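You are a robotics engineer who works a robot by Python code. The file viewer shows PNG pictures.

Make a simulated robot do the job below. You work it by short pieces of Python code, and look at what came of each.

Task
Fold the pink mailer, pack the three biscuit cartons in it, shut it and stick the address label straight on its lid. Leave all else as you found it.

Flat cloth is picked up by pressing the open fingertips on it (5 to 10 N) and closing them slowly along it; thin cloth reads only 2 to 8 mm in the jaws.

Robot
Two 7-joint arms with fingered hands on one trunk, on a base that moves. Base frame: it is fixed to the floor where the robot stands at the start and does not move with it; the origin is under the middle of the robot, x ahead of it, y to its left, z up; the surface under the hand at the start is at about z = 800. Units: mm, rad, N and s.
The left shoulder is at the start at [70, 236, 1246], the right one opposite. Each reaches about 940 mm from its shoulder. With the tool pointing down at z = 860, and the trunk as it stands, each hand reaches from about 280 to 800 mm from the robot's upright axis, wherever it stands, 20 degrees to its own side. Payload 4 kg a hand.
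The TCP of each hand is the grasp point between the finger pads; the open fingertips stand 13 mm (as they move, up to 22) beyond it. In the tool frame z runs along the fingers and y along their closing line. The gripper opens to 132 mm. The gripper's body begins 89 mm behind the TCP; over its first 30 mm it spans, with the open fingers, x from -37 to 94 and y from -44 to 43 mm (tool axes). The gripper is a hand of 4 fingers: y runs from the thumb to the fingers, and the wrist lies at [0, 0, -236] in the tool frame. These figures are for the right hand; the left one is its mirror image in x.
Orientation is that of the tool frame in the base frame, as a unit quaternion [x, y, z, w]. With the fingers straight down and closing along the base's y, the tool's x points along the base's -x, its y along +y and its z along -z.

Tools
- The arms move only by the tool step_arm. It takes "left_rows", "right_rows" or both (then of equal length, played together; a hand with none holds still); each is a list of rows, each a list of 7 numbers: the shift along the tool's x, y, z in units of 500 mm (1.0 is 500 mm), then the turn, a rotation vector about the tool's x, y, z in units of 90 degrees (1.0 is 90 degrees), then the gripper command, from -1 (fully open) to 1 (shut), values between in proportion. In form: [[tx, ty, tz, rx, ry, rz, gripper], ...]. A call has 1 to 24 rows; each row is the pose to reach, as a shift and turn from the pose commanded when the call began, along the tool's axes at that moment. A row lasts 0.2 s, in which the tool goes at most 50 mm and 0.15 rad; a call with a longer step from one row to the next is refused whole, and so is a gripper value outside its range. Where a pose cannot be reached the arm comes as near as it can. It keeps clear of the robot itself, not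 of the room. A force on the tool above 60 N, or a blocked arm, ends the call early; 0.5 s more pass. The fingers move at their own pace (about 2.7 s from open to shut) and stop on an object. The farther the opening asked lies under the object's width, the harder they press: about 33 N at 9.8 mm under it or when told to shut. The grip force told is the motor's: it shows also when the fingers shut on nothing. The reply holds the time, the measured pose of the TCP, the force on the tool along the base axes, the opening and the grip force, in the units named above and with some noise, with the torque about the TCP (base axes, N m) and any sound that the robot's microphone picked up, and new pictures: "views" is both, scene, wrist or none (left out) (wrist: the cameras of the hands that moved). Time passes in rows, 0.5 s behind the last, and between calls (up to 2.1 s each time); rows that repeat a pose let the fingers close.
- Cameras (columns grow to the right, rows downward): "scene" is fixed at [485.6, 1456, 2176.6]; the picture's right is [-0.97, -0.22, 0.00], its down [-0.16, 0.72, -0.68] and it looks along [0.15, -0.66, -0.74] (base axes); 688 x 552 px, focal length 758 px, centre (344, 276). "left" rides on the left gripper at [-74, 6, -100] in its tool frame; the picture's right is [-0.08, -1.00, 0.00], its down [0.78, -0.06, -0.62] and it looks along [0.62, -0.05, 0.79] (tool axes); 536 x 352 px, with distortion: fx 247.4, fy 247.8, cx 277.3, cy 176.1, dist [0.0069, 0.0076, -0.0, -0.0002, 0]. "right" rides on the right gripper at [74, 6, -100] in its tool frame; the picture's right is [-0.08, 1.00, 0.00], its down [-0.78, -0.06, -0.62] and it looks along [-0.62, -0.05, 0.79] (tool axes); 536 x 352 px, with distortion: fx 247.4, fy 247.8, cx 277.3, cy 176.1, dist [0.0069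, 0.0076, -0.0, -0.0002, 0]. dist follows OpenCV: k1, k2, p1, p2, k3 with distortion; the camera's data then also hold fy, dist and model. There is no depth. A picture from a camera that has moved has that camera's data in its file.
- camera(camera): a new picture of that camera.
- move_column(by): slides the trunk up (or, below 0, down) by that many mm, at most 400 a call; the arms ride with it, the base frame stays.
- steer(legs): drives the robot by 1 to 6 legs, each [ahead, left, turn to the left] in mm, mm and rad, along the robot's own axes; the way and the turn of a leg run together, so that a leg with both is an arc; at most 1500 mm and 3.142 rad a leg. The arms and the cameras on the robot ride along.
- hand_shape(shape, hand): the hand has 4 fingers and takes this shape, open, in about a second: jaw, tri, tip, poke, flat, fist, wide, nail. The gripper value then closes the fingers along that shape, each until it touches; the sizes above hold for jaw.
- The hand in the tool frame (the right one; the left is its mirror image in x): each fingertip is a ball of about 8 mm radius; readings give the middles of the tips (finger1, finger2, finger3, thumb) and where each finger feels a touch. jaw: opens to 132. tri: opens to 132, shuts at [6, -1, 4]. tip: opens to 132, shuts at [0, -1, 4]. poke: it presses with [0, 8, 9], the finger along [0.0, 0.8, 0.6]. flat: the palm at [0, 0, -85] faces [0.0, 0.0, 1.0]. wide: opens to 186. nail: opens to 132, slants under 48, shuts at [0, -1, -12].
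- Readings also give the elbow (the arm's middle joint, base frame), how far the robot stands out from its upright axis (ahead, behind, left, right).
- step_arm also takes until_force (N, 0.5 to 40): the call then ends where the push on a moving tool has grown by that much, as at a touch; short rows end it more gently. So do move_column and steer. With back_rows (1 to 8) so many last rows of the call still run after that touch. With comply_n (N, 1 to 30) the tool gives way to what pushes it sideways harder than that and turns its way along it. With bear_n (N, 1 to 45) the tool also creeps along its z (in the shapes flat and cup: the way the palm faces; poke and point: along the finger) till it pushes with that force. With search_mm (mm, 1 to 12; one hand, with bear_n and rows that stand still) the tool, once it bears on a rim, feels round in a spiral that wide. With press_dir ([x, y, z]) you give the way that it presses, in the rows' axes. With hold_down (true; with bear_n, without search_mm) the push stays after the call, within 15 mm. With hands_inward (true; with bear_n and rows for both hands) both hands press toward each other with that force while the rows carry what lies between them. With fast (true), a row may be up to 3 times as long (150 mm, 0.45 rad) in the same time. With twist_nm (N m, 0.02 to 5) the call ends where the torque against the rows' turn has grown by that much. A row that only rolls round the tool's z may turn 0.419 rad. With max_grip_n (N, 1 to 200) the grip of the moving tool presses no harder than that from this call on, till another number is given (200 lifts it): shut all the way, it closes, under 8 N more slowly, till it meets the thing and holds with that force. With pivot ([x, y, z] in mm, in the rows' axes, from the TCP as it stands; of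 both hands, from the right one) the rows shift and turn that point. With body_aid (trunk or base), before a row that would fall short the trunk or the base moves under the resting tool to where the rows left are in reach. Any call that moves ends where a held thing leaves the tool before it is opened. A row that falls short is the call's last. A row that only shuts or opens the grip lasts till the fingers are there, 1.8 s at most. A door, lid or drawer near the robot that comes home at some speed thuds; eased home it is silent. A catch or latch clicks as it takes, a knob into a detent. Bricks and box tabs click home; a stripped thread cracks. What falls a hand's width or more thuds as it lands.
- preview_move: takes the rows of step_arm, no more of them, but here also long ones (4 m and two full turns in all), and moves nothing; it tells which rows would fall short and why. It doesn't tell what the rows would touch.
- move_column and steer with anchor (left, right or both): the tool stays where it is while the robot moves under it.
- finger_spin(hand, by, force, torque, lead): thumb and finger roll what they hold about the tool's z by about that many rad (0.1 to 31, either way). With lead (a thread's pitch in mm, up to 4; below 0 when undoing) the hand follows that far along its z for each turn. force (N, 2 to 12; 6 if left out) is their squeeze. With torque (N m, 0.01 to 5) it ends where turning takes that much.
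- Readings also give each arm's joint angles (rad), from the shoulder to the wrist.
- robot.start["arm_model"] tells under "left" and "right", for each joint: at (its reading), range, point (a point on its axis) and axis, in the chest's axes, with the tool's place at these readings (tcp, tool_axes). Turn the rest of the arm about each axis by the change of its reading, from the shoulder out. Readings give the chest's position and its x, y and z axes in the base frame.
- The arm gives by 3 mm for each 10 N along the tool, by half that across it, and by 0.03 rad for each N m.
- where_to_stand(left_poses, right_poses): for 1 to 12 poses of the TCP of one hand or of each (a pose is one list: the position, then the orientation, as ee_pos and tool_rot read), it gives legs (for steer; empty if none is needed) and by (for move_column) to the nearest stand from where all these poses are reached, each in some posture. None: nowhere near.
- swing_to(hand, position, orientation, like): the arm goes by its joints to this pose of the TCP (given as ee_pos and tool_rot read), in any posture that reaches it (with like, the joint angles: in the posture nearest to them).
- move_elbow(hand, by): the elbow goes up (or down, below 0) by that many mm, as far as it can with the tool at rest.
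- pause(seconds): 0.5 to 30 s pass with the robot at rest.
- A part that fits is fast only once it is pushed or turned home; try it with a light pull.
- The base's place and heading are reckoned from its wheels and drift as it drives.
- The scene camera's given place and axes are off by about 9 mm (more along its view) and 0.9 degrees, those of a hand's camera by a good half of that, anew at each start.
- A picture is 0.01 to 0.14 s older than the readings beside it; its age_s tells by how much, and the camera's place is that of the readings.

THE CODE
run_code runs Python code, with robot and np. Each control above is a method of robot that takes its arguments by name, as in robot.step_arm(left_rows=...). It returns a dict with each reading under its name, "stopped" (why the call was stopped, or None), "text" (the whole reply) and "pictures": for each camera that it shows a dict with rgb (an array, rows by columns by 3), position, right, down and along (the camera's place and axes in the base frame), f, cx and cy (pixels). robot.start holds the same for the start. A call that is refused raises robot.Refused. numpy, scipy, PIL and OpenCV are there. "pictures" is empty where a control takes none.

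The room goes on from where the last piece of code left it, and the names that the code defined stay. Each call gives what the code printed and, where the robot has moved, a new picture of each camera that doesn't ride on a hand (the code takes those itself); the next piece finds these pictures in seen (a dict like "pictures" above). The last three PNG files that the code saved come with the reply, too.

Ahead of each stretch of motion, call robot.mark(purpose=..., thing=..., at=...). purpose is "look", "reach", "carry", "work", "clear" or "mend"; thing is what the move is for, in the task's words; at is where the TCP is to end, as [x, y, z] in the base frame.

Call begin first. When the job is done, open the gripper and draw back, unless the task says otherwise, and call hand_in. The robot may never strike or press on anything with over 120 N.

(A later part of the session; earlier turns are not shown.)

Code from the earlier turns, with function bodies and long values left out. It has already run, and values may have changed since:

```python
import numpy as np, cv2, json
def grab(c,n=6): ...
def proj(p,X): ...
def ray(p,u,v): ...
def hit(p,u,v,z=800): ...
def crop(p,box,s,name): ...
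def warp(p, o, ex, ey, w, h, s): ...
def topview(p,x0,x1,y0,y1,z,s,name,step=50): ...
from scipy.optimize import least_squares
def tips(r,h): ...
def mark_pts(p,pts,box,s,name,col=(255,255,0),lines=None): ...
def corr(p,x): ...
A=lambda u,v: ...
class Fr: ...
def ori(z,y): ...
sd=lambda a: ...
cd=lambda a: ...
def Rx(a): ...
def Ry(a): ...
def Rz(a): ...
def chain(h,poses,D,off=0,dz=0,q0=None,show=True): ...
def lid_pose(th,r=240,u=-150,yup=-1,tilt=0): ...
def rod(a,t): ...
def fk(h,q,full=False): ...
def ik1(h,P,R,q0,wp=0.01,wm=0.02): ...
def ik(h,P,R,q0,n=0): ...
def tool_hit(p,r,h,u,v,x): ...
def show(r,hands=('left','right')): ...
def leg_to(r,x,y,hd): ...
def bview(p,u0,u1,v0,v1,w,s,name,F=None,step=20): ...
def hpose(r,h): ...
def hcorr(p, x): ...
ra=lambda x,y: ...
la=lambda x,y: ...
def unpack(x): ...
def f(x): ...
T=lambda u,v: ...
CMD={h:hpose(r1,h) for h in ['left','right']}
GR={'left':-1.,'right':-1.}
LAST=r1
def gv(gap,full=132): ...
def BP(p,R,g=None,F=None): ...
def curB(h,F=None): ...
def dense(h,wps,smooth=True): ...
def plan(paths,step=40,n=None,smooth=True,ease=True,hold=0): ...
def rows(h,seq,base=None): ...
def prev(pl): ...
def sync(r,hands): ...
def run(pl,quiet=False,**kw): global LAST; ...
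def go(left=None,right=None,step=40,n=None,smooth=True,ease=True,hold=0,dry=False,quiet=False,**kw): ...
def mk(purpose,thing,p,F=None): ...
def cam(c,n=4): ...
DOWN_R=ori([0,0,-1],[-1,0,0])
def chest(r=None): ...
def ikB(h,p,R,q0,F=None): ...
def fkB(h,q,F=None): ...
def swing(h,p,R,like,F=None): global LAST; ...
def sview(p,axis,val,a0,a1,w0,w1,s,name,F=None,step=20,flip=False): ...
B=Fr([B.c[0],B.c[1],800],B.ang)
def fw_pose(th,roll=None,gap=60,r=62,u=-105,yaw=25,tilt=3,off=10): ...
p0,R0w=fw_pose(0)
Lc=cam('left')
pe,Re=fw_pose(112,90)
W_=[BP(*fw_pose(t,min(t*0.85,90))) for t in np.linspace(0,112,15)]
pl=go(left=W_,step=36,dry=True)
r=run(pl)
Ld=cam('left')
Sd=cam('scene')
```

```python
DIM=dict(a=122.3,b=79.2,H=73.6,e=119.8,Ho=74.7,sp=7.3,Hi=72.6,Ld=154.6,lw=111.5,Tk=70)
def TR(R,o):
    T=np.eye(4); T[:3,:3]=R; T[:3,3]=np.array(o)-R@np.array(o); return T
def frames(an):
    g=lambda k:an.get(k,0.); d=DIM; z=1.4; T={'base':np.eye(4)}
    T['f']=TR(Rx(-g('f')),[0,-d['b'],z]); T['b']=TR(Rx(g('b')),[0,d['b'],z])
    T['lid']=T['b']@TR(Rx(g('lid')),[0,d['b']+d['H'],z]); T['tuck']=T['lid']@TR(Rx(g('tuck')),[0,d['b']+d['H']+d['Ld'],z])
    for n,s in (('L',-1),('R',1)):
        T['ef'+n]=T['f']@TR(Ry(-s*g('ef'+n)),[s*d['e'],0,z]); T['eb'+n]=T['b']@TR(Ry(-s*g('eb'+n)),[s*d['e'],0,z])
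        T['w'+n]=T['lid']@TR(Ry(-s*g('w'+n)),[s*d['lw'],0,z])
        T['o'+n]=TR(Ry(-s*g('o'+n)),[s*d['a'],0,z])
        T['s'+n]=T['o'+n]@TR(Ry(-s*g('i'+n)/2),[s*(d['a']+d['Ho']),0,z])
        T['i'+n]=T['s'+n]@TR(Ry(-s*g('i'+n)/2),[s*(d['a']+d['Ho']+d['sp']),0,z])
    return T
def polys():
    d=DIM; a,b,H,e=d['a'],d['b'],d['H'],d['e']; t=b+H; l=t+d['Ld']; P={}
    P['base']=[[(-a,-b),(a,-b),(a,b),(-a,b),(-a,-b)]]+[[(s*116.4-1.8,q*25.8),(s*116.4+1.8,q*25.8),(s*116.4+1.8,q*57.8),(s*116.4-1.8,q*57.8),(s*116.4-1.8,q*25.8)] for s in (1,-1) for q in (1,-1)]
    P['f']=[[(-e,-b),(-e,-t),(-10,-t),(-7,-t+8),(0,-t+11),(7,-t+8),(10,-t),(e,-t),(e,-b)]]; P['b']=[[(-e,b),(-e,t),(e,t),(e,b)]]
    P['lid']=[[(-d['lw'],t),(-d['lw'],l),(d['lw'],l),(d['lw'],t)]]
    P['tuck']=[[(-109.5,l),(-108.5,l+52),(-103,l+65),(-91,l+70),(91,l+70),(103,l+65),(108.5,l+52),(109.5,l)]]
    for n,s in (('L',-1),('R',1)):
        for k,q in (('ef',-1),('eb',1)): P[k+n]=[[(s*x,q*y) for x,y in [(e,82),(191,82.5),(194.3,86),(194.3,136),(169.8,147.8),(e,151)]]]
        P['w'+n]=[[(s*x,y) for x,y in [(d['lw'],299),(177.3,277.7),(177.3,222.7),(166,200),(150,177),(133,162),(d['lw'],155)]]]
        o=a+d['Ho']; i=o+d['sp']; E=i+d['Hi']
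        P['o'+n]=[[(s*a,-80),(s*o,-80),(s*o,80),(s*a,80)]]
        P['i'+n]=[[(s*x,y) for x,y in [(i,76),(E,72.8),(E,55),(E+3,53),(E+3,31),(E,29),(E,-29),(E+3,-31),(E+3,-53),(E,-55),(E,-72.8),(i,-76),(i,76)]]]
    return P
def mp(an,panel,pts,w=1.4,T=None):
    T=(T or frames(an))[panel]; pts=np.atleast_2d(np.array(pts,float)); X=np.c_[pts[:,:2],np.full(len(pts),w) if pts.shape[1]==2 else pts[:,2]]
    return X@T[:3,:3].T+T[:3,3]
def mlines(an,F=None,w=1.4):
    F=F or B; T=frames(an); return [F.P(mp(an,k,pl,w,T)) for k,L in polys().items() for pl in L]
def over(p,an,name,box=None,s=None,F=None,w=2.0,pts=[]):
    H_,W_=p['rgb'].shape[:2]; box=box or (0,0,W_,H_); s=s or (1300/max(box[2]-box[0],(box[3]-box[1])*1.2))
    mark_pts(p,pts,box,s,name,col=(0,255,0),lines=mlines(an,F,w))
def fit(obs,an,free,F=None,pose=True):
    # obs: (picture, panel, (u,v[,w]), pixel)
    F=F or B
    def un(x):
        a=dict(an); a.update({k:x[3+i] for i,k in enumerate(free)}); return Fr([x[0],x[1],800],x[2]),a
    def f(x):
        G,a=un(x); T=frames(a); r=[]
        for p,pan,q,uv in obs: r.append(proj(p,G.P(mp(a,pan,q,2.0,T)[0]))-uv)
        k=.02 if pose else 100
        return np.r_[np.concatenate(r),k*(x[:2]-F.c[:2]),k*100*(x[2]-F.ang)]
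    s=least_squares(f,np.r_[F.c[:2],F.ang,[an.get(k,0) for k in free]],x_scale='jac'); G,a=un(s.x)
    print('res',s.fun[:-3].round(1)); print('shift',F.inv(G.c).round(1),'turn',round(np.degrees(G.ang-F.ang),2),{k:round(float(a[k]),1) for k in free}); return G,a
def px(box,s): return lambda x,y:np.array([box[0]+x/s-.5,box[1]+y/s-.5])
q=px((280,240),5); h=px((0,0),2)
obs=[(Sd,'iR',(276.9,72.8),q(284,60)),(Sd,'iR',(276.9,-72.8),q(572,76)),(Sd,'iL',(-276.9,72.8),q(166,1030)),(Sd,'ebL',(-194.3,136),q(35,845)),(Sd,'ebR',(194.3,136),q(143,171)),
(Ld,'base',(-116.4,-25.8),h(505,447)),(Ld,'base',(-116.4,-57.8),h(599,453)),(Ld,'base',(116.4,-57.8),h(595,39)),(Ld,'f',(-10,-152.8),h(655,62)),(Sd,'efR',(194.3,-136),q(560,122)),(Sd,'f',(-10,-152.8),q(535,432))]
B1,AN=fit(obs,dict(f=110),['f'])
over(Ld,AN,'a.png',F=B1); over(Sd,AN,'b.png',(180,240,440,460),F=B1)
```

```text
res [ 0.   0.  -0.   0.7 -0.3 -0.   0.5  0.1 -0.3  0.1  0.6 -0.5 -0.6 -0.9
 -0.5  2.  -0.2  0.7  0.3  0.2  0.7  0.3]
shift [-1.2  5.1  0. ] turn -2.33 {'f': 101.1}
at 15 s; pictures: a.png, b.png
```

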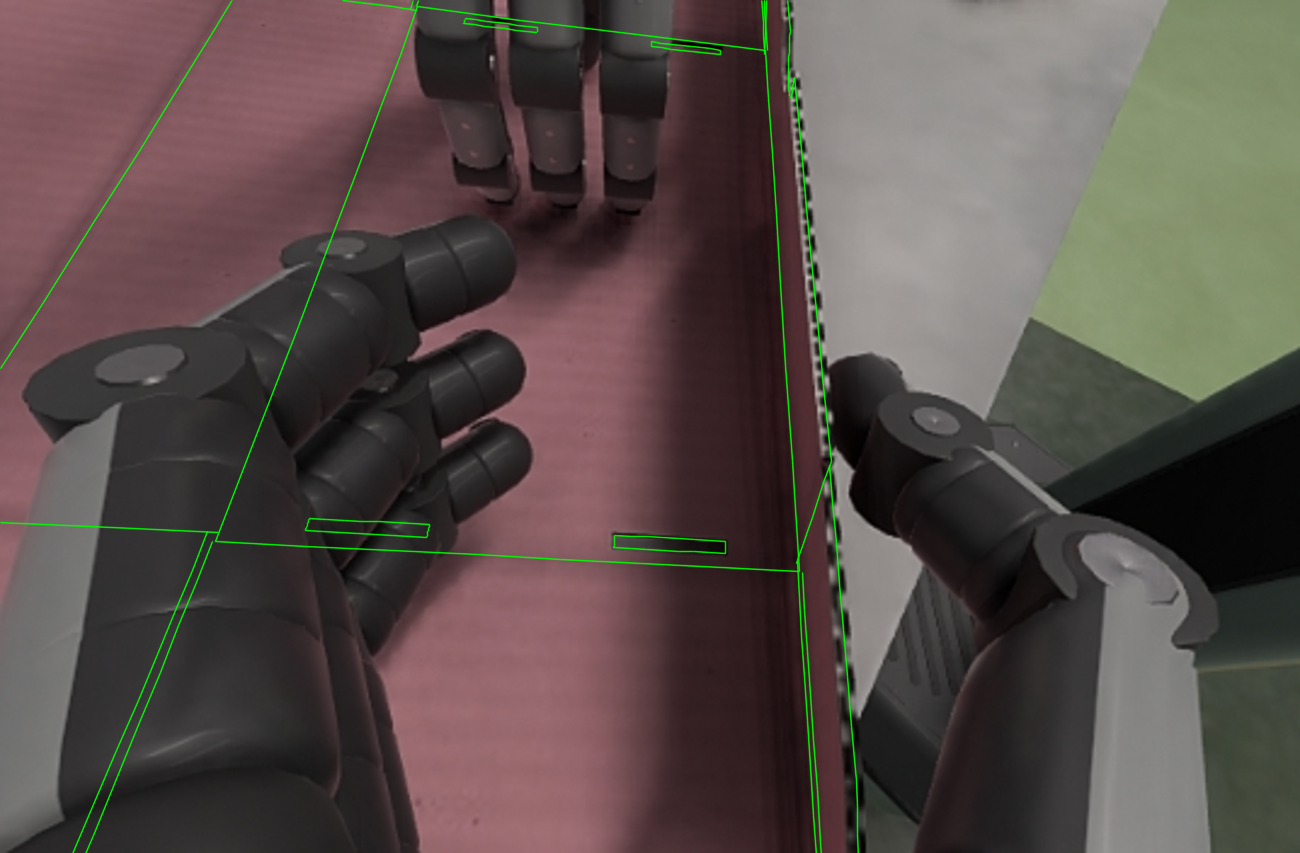

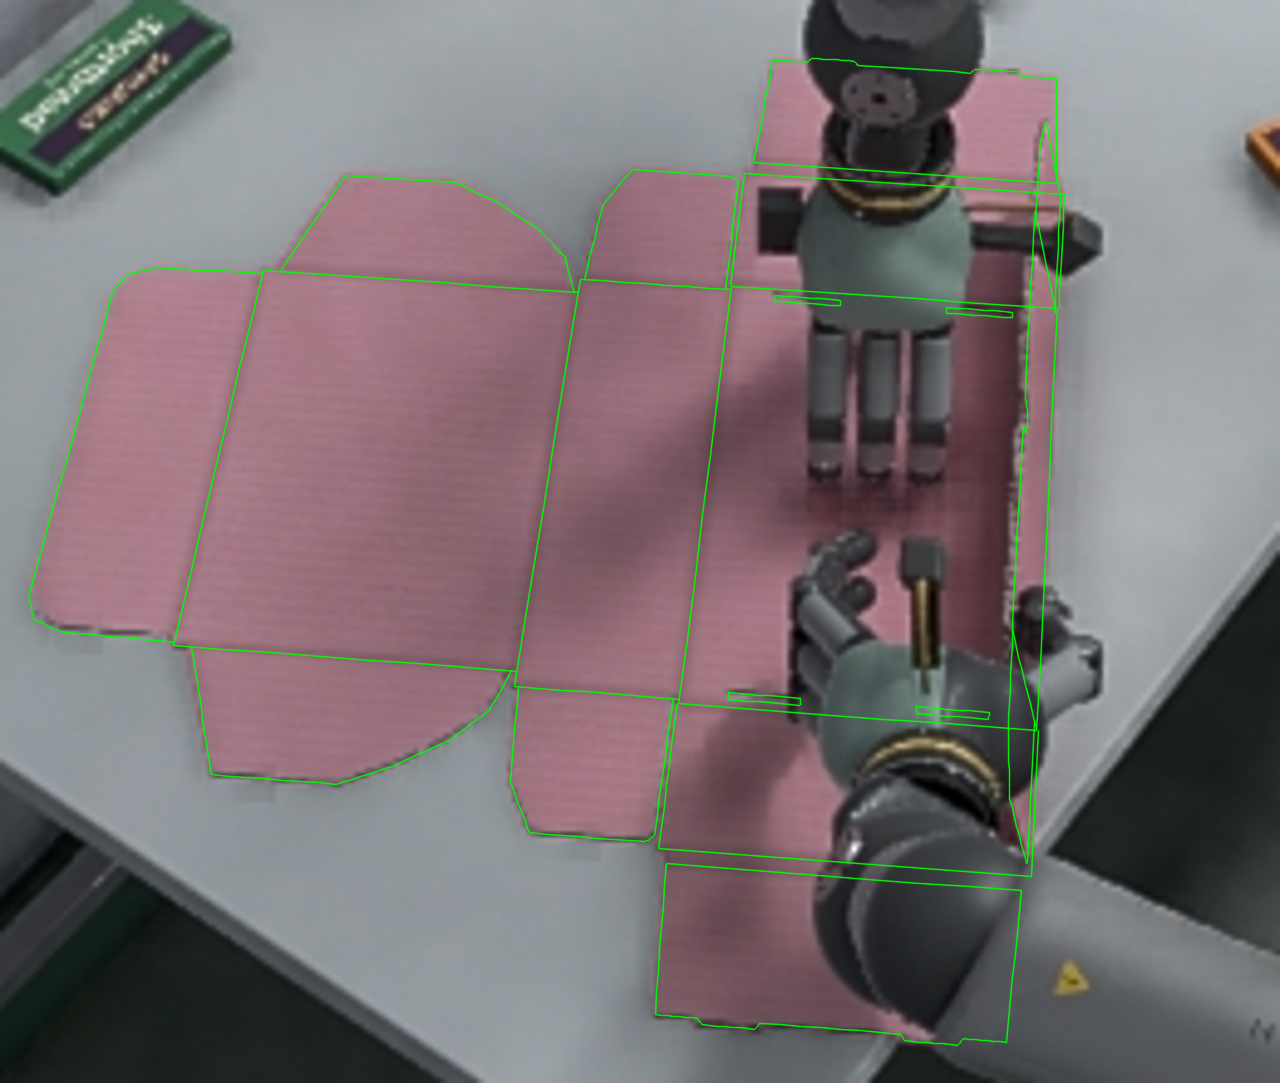

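```python
Bold=B; B=B1
pr=(CMD['right'][0]+[0,0,-3.5],CMD['right'][1],None)
pe,Re=fw_pose(118,90); mk('work','pink mailer',pe)
go(right=[pr],left=[BP(*fw_pose(104,90))],n=1,quiet=True)
go(left=[BP(*fw_pose(t,90)) for t in (111,118)],n=3)
Le=cam('left',2); re_=LAST
pe,Re=fw_pose(72,90); pe[2]=max(pe[2],62); mk('clear','pink mailer',pe)
go(left=[BP(*fw_pose(95,90)),BP(pe,Re)],n=4)
Lf=cam('left'); Sf=cam('scene')
over(Le,dict(f=118),'a.png'); over(Lf,dict(f=90),'b.png'); over(Sf,dict(f=90),'c.png',(280,240,480,470))
```

```text
t 16.8 stopped: None
  left B [-107.9  -21.5   63.2] F [ 2.  -4.1  1. ] gap 60.5 gf 0.1 q [ 0.75  0.92 -1.06  1.59 -0.94  0.59  2.04]
  right B [45.5  3.5 17.2] F [ 0.9  3.  17.4] gap 59.9 gf 0.0 q [ 1.69  0.21 -2.12  1.66 -1.03  0.07  1.44]
   left_touch: [-, -, -, [2.9, -33.1, 5.0]] | right_touch: [[24.6, 38.8, 13.9], [1.1, 38.3, 14.0], [-22.2, 39.4, 13.9], [1.8, -45.0, 14.1]] | left joints allow a turn about the tool's z of: [5.585, -1.047]
   err left [-1.2 -2.2  1.4] [-0.   0.2  0.2]
t 18.1 stopped: None
  left B [-108.1  -68.    62. ] F [ 0.3 -1.   1. ] gap 58.2 gf 0.0 q [ 0.63  1.02 -1.02  1.77 -0.86  0.55  2.07]
  right B [45.6  3.5 17.2] F [ 0.2  1.5 18.6] gap 60.0 gf 0.1 q [ 1.69  0.21 -2.12  1.66 -1.03  0.08  1.44]
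   left_touch: [-, -, -, [-1.9, -29.2, 1.9]] | right_touch: [[23.2, 38.8, 14.2], [-0.3, 38.1, 13.6], [-23.3, 39.1, 14.5], [0.3, -45.1, 13.3]] | left joints allow a turn about the tool's z of: [5.585, -1.047]
   err left [-1.4  0.2  0. ] [-0.1  0.1  0.2]
at 18 s; pictures: scene, a.png, b.png, c.png
```

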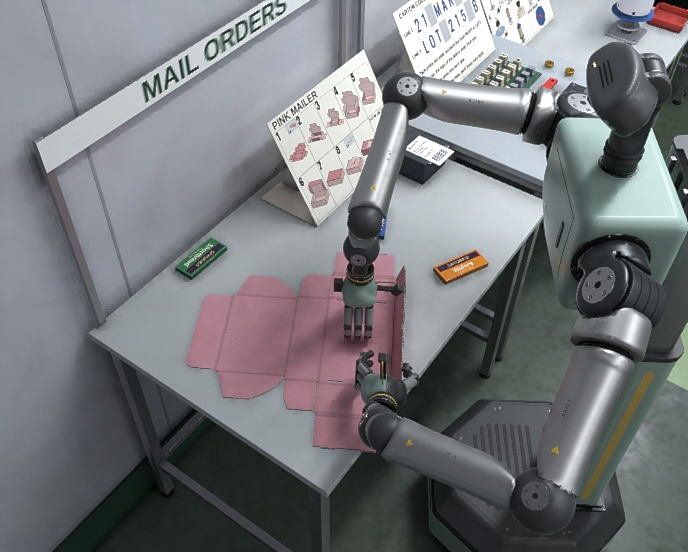

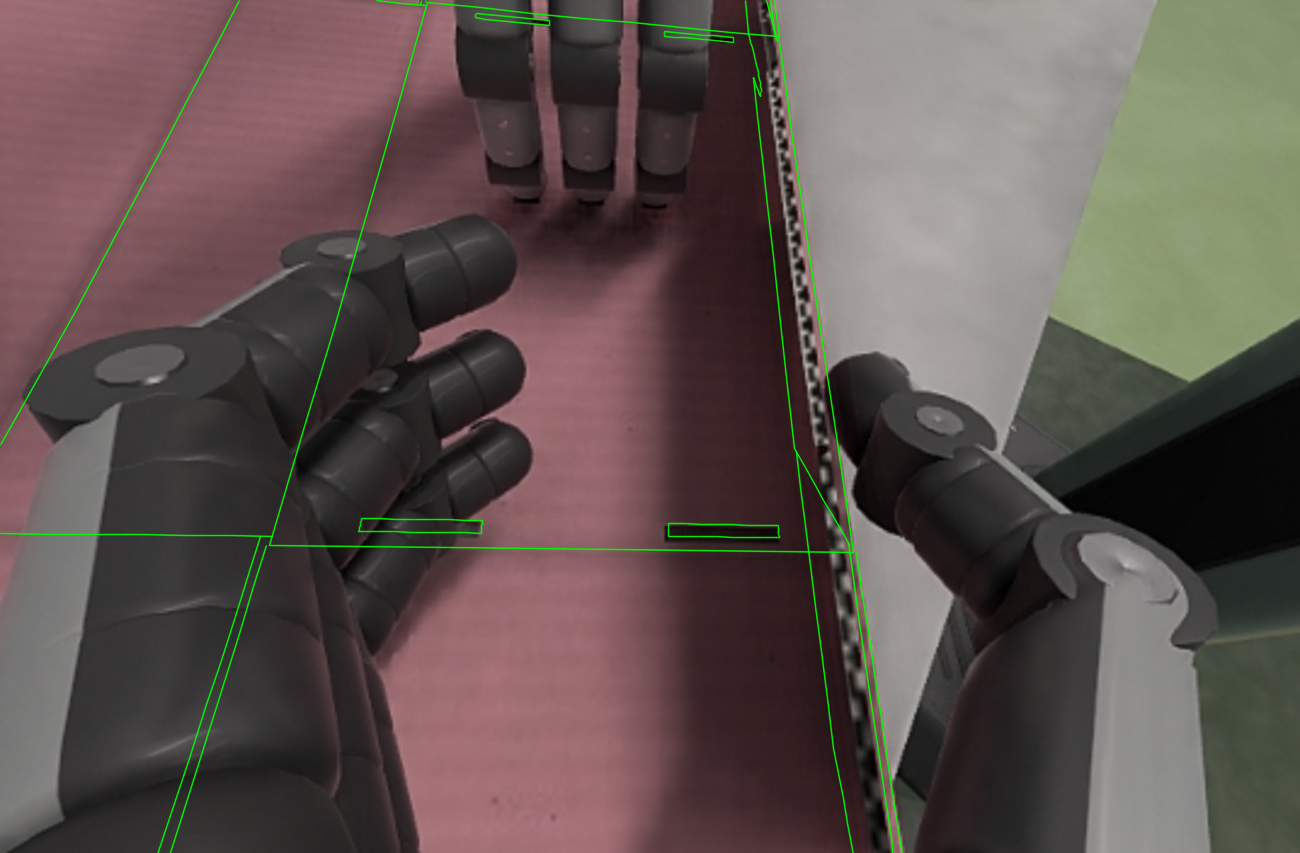

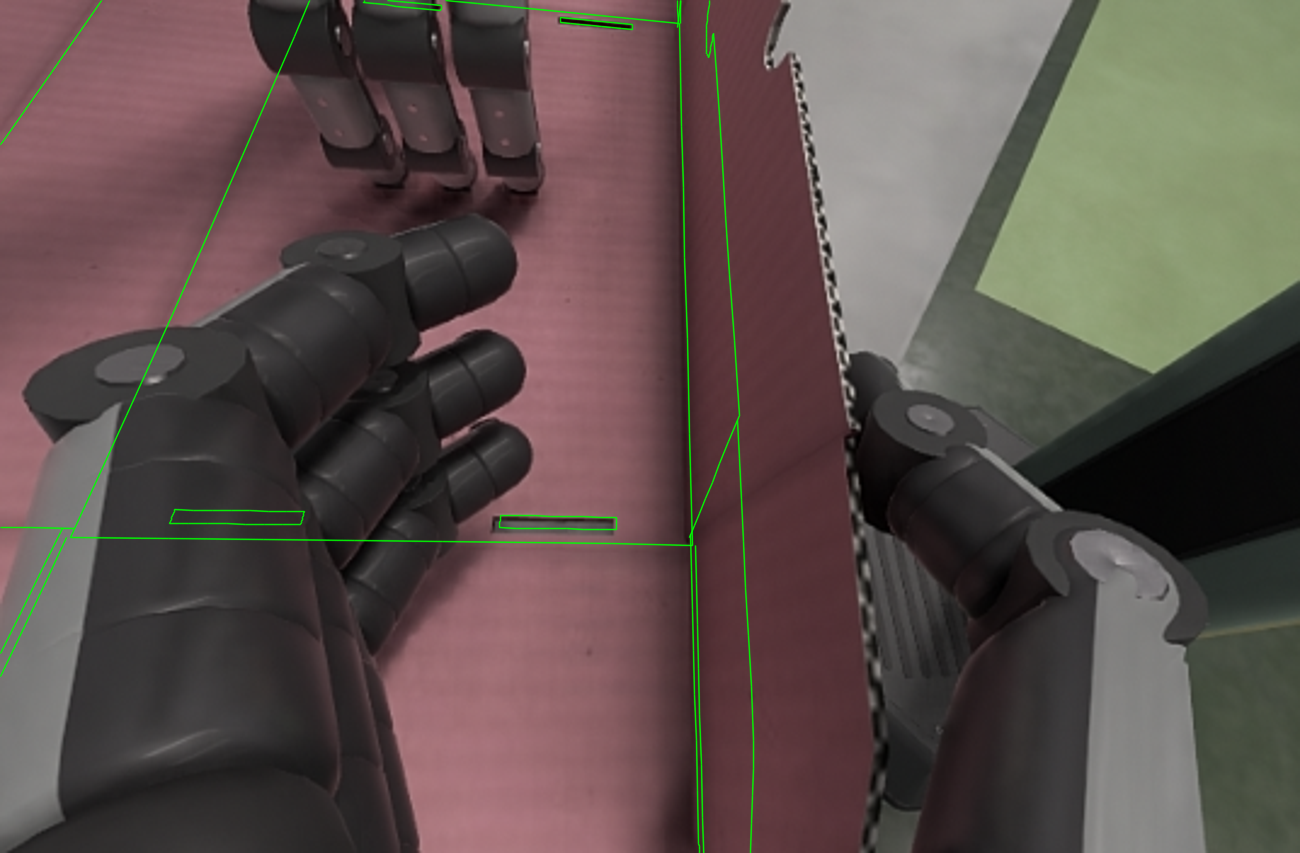

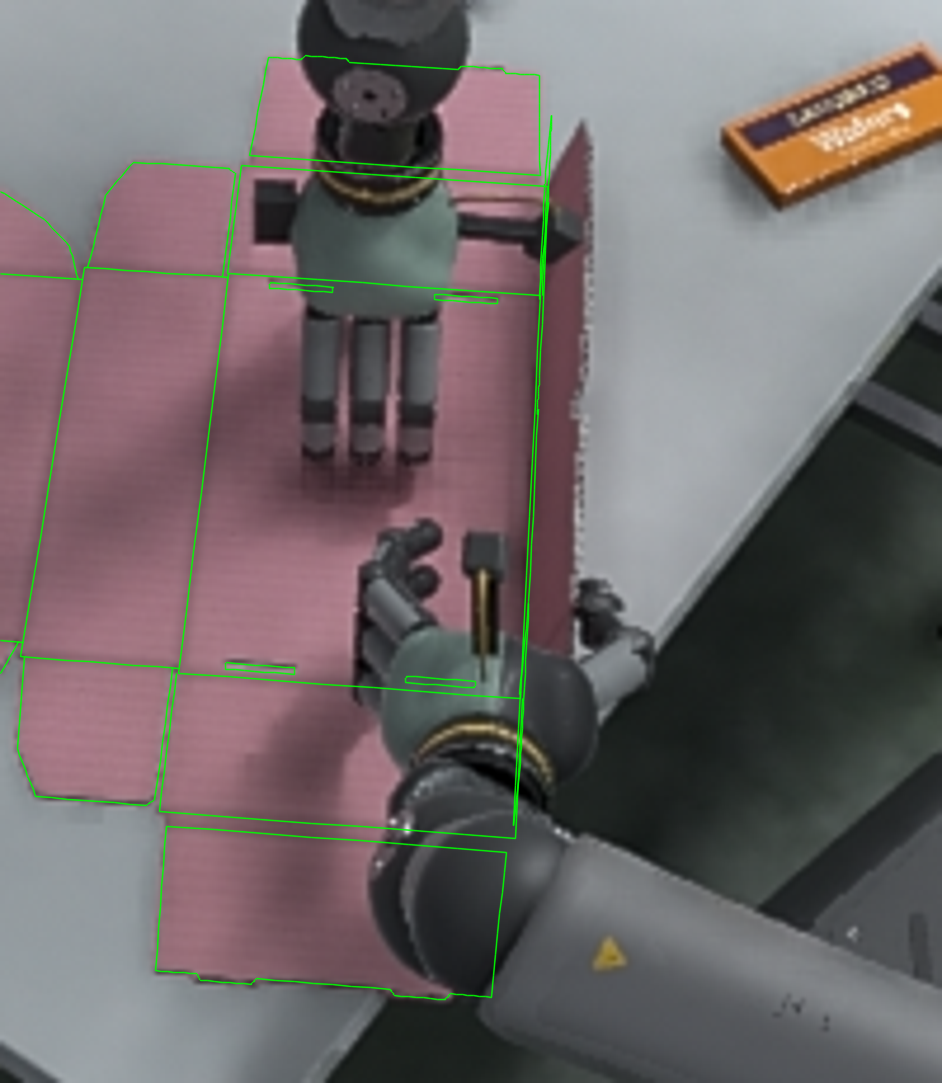

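```python
r=robot.pause(seconds=1.0); LAST=r; show(r); print(r['left_moment'],r['left_fingertips'])
h=px((0,0),1300/536)
_,a=fit([(Lf,'f',(-10,-152.8),h(794,54)),(Lf,'f',(-119.8,-152.8),h(851,432)),(Lf,'base',(-116.4,-25.8),h(494,525)),(Lf,'base',(116.4,-57.8),h(632,26))],dict(f=72),['f'])
_,a=fit([(Le,'f',(-119.8,-152.8),h(821,447)),(Le,'base',(-116.4,-25.8),h(665,532))],dict(f=112),['f'],pose=False)
```

```text
t 19.2 stopped: None
  left B [-108.3  -68.2   61.8] F [-0.  -1.1 -0.2] gap 60.2 gf 0.1 q [ 0.63  1.02 -1.02  1.77 -0.86  0.55  2.07]
  right B [45.7  3.5 17.3] F [-0.6  1.7 18.3] gap 60.0 gf 0.1 q [ 1.69  0.21 -2.12  1.66 -1.03  0.08  1.44]
   left_mean force: [-0.82, 0.03, 0.09] | left_touch: [-, -, -, [-2.1, -31.9, 1.3]] | right_mean force: [2.14, -0.19, 17.92] | right_touch: [[23.0, 39.2, 15.3], [0.1, 39.0, 15.1], -, [0.1, -45.2, 14.0]]
[-0.02, -0.01, 0.01] [[-22.8, 37.9, 6.1], [-0.2, 37.8, 5.8], [22.7, 38.3, 5.0], [0.6, -40.8, 3.7]]
res [-0.3  0.6 -0.   0.2  0.4 -0.8 -0.2  0.5]
shift [-0.5  0.6  0. ] turn -0.26 {'f': 72.4}
res [-0.2 -1.5  1.2 -1.1]
shift [-0.  0.  0.] turn -0.0 {'f': 114.1}
at 19 s; pictures: scene
```

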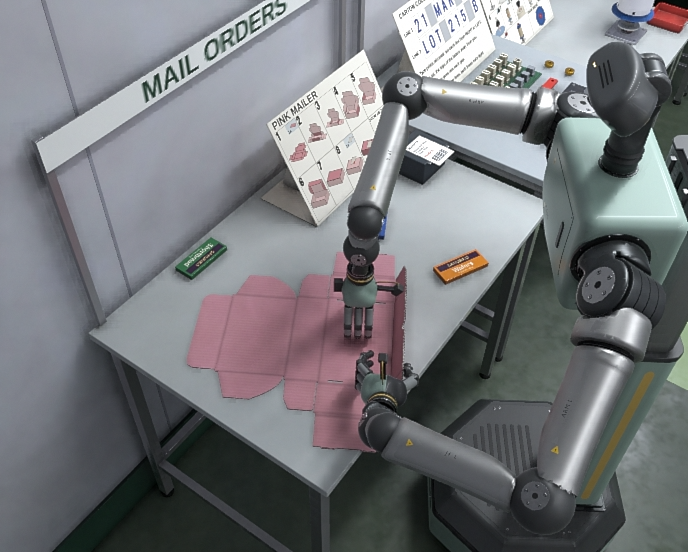

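```python
HB=ori([0,0,-1],[0,-1,0])
pl_,Rl_=curB('left')
mk('reach','pink mailer',[247,0,10])
pl=plan({'right':[BP([48,4,38],DOWN_R,gv(64)),BP([160,2,55],Rz(55)@DOWN_R,gv(105)),BP([245,0,40],HB,gv(118)),BP([247,0,22],HB)]},step=40)
n=len(pl['right']); lp=plan({'left':[BP(pl_+[0,-19,-8],Rl_)]},n=1)['left']
pl['left']=lp*n; pl['right']=[(CMD['right'][0],CMD['right'][1],GR['right'])]+pl['right']; pl['left']=[lp[0]]+pl['left']
prev(pl); r=run(pl)
r=go(right=[BP([247,0,7.5],HB)],n=3,hold=1); print(r['right_fingertips'])
Lg=cam('left'); Sg=cam('scene')
over(Lg,dict(f=60),'a.png'); over(Sg,dict(f=60),'c.png',(180,200,480,470))
```

```text
PREVIEW every row is in reach
left fingertips at the last pose, as now bent (base frame): [[614.0, 485.0, 871.0], [613.0, 495.0, 850.0], [612.0, 504.0, 830.0], [535.0, 488.0, 853.0]]
right fingertips at the last pose, as now bent (base frame): [[673.0, 126.0, 817.0], [670.0, 149.0, 817.0], [667.0, 171.0, 817.0], [748.0, 159.0, 818.0]]
t 23.6 stopped: None
  left B [-109.3  -86.1   53.7] F [-0.4  0.2  0.7] gap 59.7 gf 0.1 q [ 0.6   1.06 -1.05  1.81 -0.81  0.54  2.07]
  right B [247.7  -0.5  22.2] F [-0.4  0.1  0.8] gap 119.1 gf 0.0 q [ 1.74  0.74 -2.18  1.86 -1.06 -0.02 -0.44]
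   left joints allow a turn about the tool's z of: [5.236, -1.047] | right joints allow a turn about the tool's z of: [3.491, -2.618]
   err right [ 0.7 -0.5  0.2] [-0.1 -0.2 -0. ]
   err left [-2.6  1.1 -0.3] [-0.1  0.1  0.2]
t 24.9 stopped: None
  left B [-109.5  -86.2   53.1] F [-0.9 -0.4 -0.2] gap 59.7 gf 0.0 q [ 0.6   1.06 -1.04  1.81 -0.81  0.54  2.08]
  right B [247.6   0.7  14.6] F [ 2.2  1.1 15.5] gap 118.0 gf 0.0 q [ 1.69  0.74 -2.13  1.84 -1.09 -0.03 -0.47]
   right_touch: [[22.3, 72.0, 11.2], [-0.2, 72.3, 11.4], [-23.5, 73.5, 11.7], [0.0, -68.1, 10.9]] | right joints allow a turn about the tool's z of: [3.491, -2.618]
   err right [0.6 0.7 7.1] [-0.6 -0.2 -0. ]
[[23.1, 67.8, 5.1], [-0.5, 67.9, 5.5], [-22.9, 68.2, 4.7], [0.1, -68.4, 3.6]]
at 25 s; pictures: scene, a.png, c.png
```

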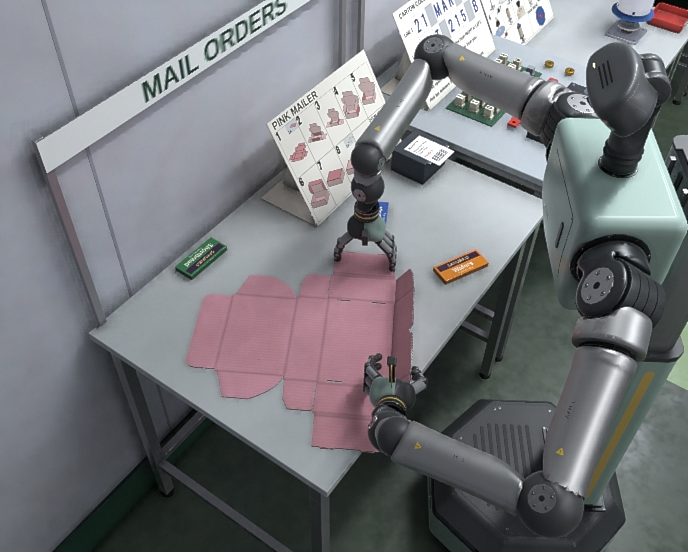

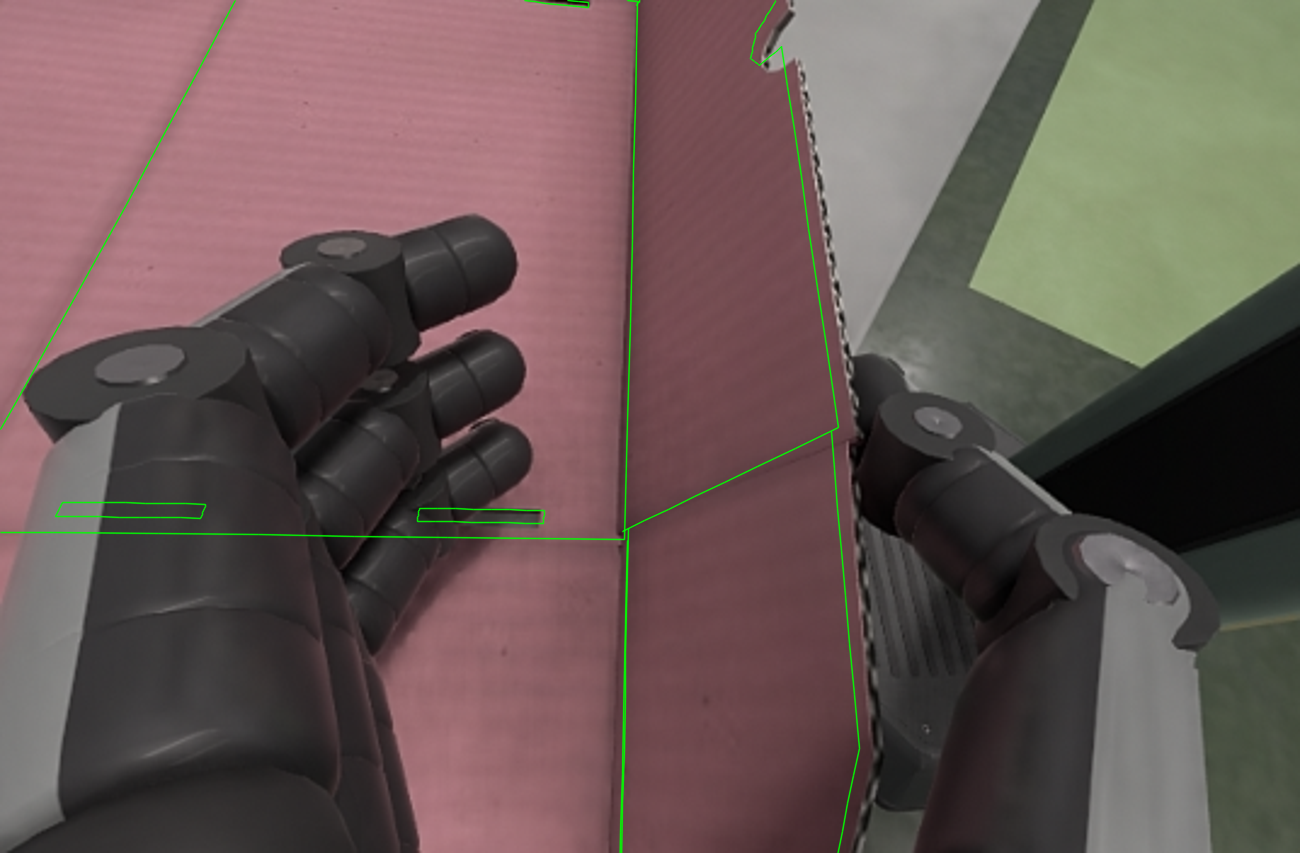

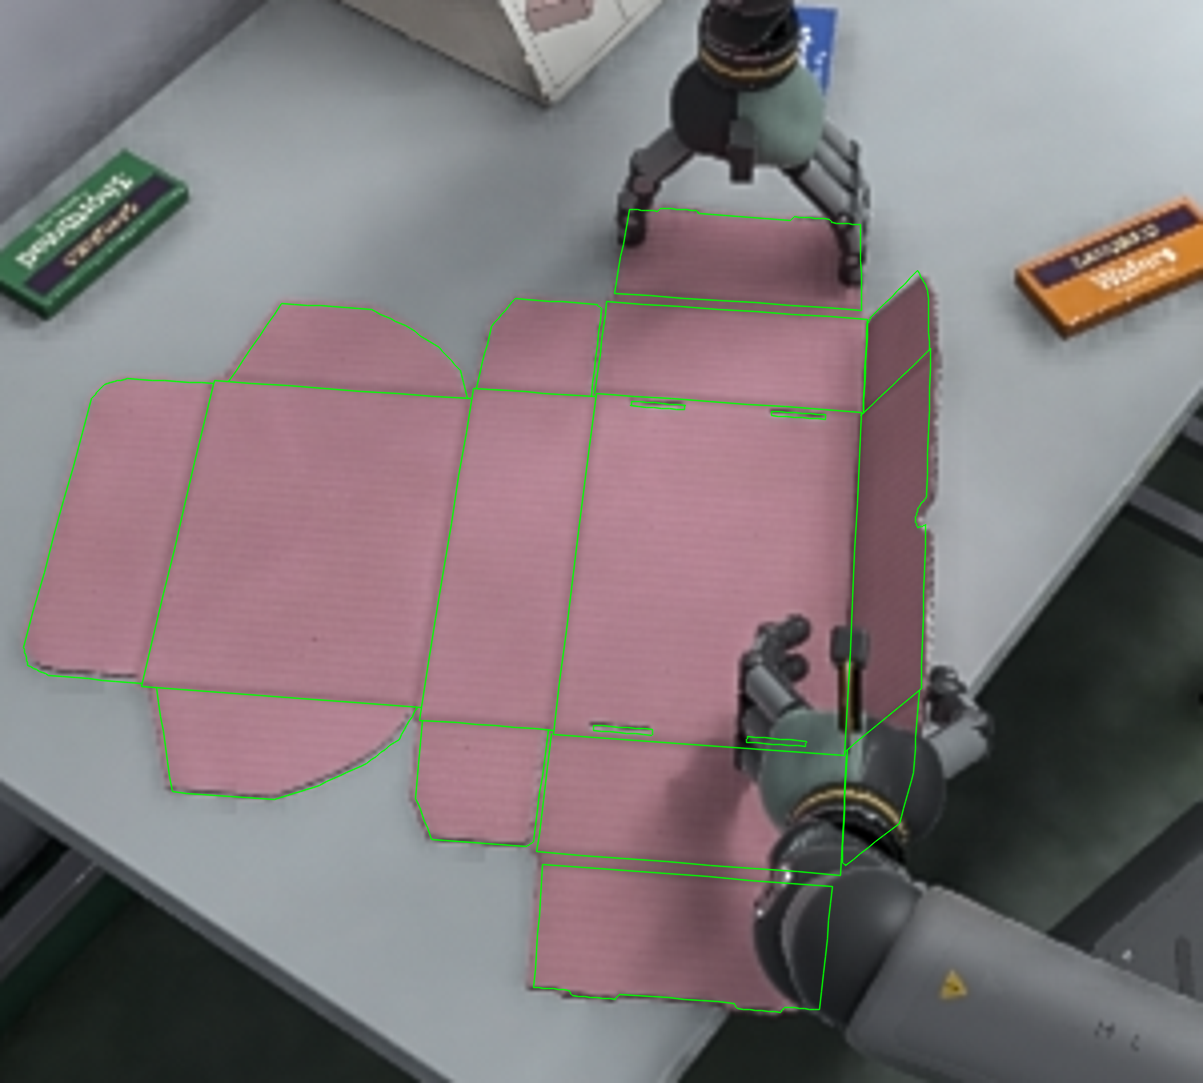

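```python
h=px((0,0),1300/536); q=px((180,200),1300/324)
B,AN=fit([(Lg,'f',(-10,-152.8),h(800,62)),(Lg,'f',(-119.8,-152.8),h(856,437)),(Lg,'base',(-116.4,-57.8),h(539,518)),(Sg,'iL',(-276.9,72.8),q(530,987)),(Sg,'ebL',(-194.3,136),q(428,838)),(Sg,'wR',(177.3,277.7),q(277,303)),(Sg,'wL',(-177.3,277.7),q(170,791))],dict(f=55),['f'])
pe,Re=fw_pose(160,82); mk('work','pink mailer',pe)
Wl=[BP(*fw_pose(t,np.interp(t,[0,110,160],[90,90,82]))) for t in np.linspace(65,160,12)]
pl=plan({'left':Wl},step=16); pr=(CMD['right'][0]+[0,0,-4],CMD['right'][1],GR['right']); pl['right']=[pr]*len(pl['left'])
r=run(pl)
Lh=cam('left',2); Sh=cam('scene')
over(Lh,dict(f=155),'a.png'); over(Sh,dict(f=155),'c.png',(180,200,480,470))
```

```text
res [-1.4  0.4  0.6  0.4  0.2 -0.6  0.2 -0.1  0.3  0.   0.9 -0.2 -0.1 -0.2]
shift [0.  0.8 0. ] turn -0.11 {'f': 54.6}
t 27.2 stopped: None
  left B [-109.    13.1   47. ] F [-1.  -9.  19.6] gap 62.7 gf 0.0 q [ 0.8   0.84 -1.11  1.44 -0.92  0.62  1.88]
  right B [ 2.477e+02 -2.000e-01  1.530e+01] F [ 1.3  1.6 24.2] gap 117.9 gf 0.1 q [ 1.68  0.74 -2.12  1.82 -1.09 -0.02 -0.46]
   left_touch: [-, -, -, [5.0, -39.0, 6.1]] | right_touch: [[23.4, 72.1, 12.6], [0.3, 71.5, 13.0], [-23.1, 71.9, 12.8], [0.1, -70.3, 10.4]] | left joints allow a turn about the tool's z of: [5.585, -1.396] | right joints allow a turn about the tool's z of: [3.491, -2.618]
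   err left [-2.2 -1.7  8.6] [-1.1 -0.7 -0. ]
   err right [ 0.7  0.1 11.8] [-0.8  0.2 -0.7]
at 28 s; pictures: scene, a.png, c.png
```

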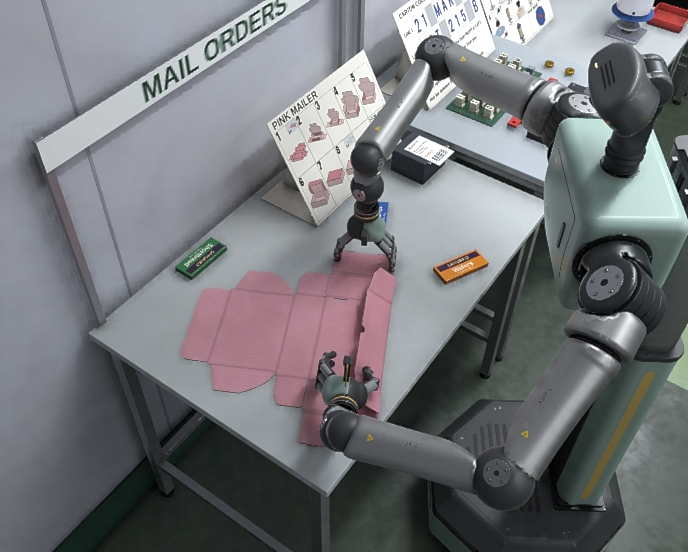

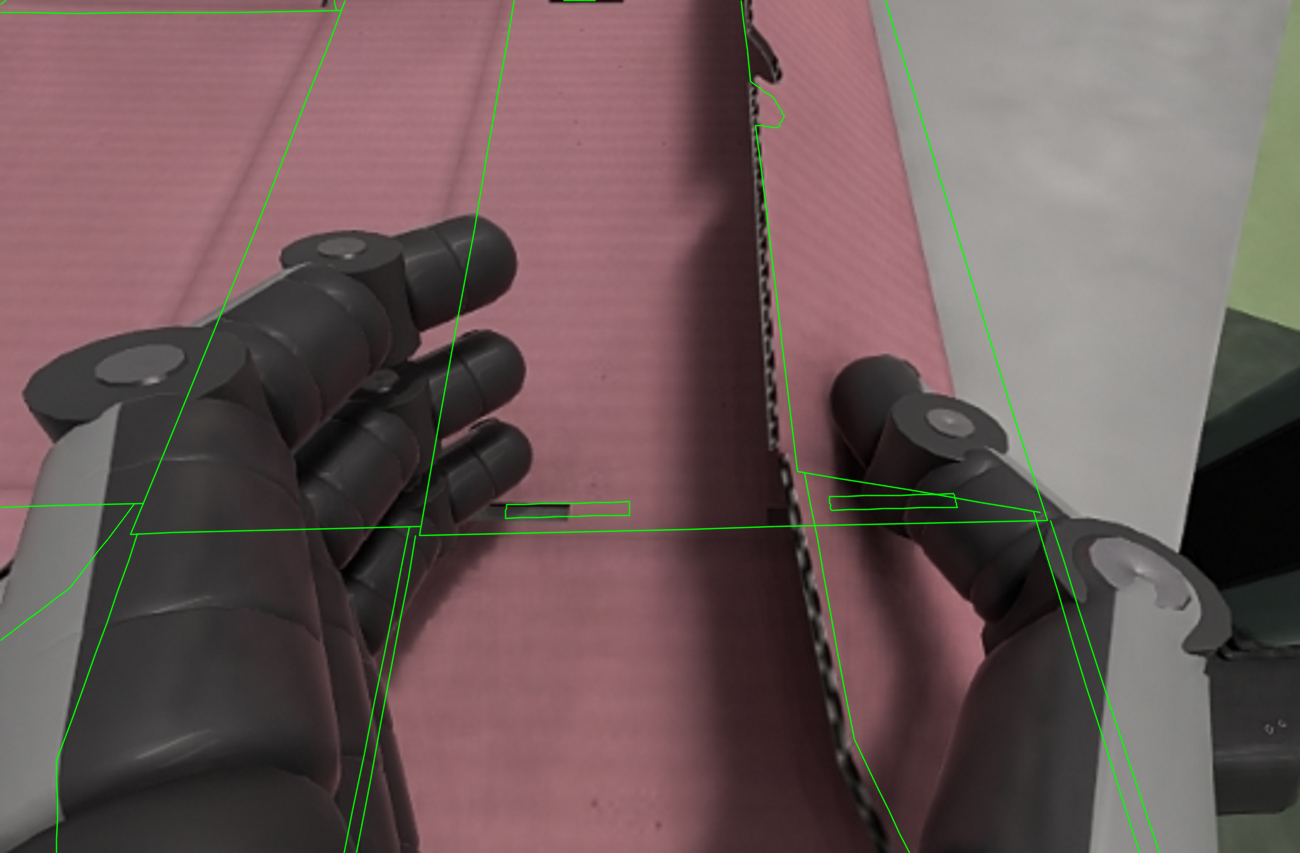

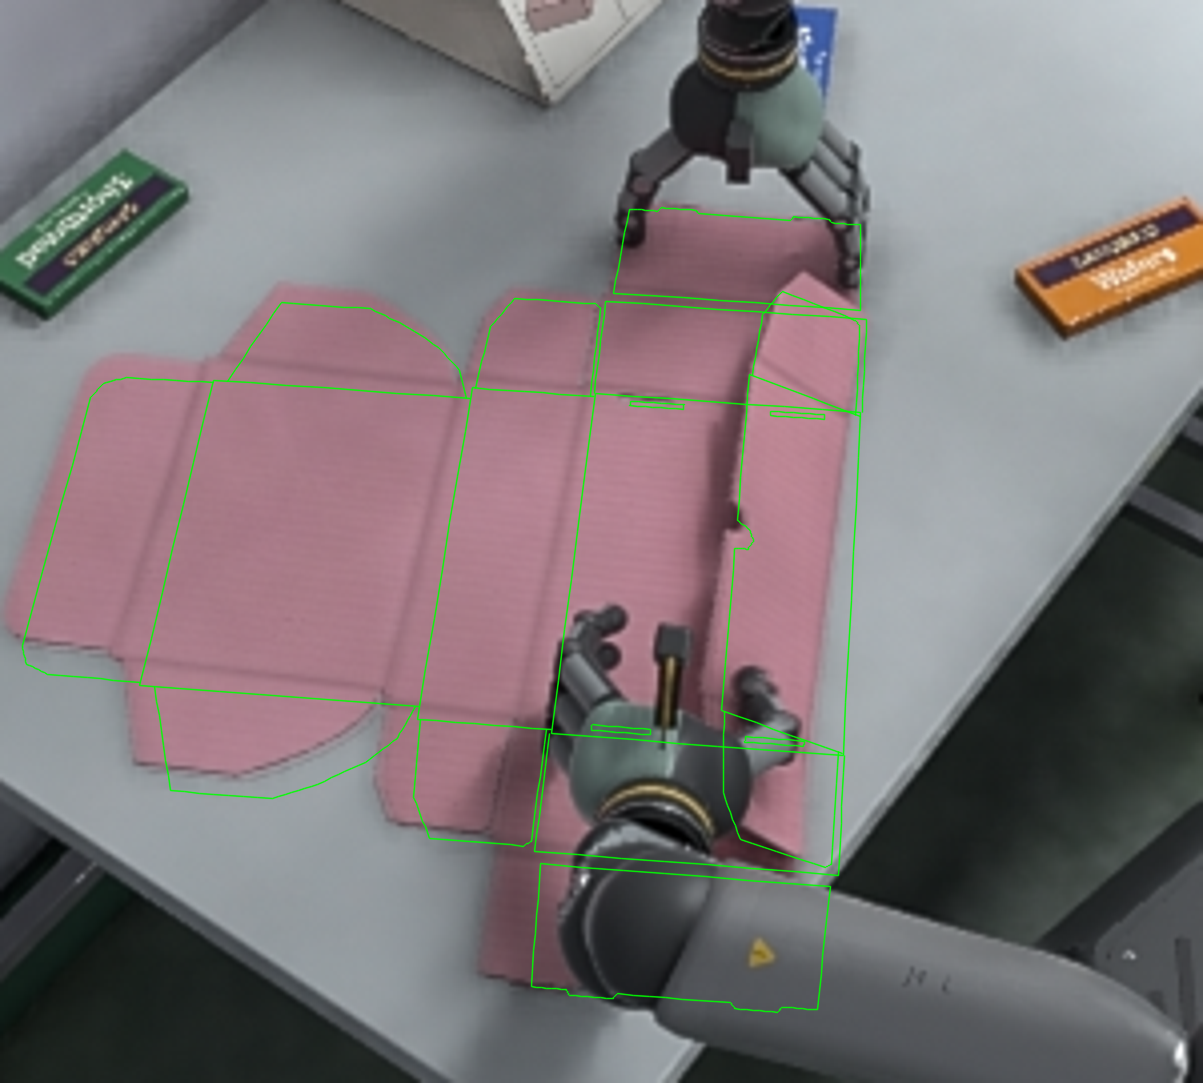

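```python
h=px((0,0),1300/536); q=px((180,200),1300/324)
B2,AN=fit([(Lh,'f',(-10,-152.8),h(755,83)),(Lh,'f',(-119.8,-152.8),h(774,450)),(Lh,'base',(-116.4,25.8),h(569,513)),(Sh,'iL',(-276.9,72.8),q(479,972)),(Sh,'ebL',(-194.3,136),q(388,822)),(Sh,'wR',(177.3,277.7),q(277,282)),(Sh,'wL',(-177.3,277.7),q(135,763)),(Sh,'efR',(194.3,-136),q(804,272)),(Sh,'f',(119.8,-152.8),q(761,358))],dict(f=140),['f'])
B=B2
pl_,Rl_=curB('left'); print(pl_,B.inv(tips(LAST,'left')))
pe,Re=fw_pose(62,85); pe[2]+=6; mk('clear','pink mailer',pe)
r=go(left=[BP(*fw_pose(125,84,r=58)),BP(*fw_pose(95,85)),BP(pe,Re)],step=20)
Li=cam('left'); Si=cam('scene')
over(Li,dict(f=80),'a.png'); over(Si,dict(f=80),'c.png',(180,200,480,470))
```

```text
res [ 1.  -1.2 -0.6  0.8 -1.2 -1.7  0.9  1.3  1.1  0.7  2.   1.   1.1  0.6
 -2.1  2.8 -0.2  0.8]
shift [-1.5  9.8  0. ] turn -3.18 {'f': 141.2}
[-105.40587613   -0.8943951    38.42767728] [[ -92.81284117   33.3151556    68.80403328]
 [-102.52297818   35.12971486   48.47472896]
 [-112.81789207   37.54261249   28.14020972]
 [-104.44678613  -45.79662435   41.50719101]]
t 30.9 stopped: None
  left B [-110.1  -78.4   60.5] F [-0.  -0.6 -0.2] gap 59.2 gf 0.0 q [ 0.7   1.01 -1.08  1.72 -0.87  0.58  1.96]
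  right B [247.6   5.4  15.6] F [-0.7  0.7 24.3] gap 117.4 gf 0.1 q [ 1.69  0.73 -2.13  1.83 -1.1  -0.03 -0.46]
   right_touch: [[20.7, 70.9, 13.0], [-2.3, 71.2, 12.9], [-24.9, 71.2, 13.1], [0.2, -67.8, 11.8]] | left joints allow a turn about the tool's z of: [5.236, -1.222]
   err left [-3.3 -0.7 -1.3] [-0.   0.1  0.2]
at 31 s; pictures: scene, a.png, c.png
```

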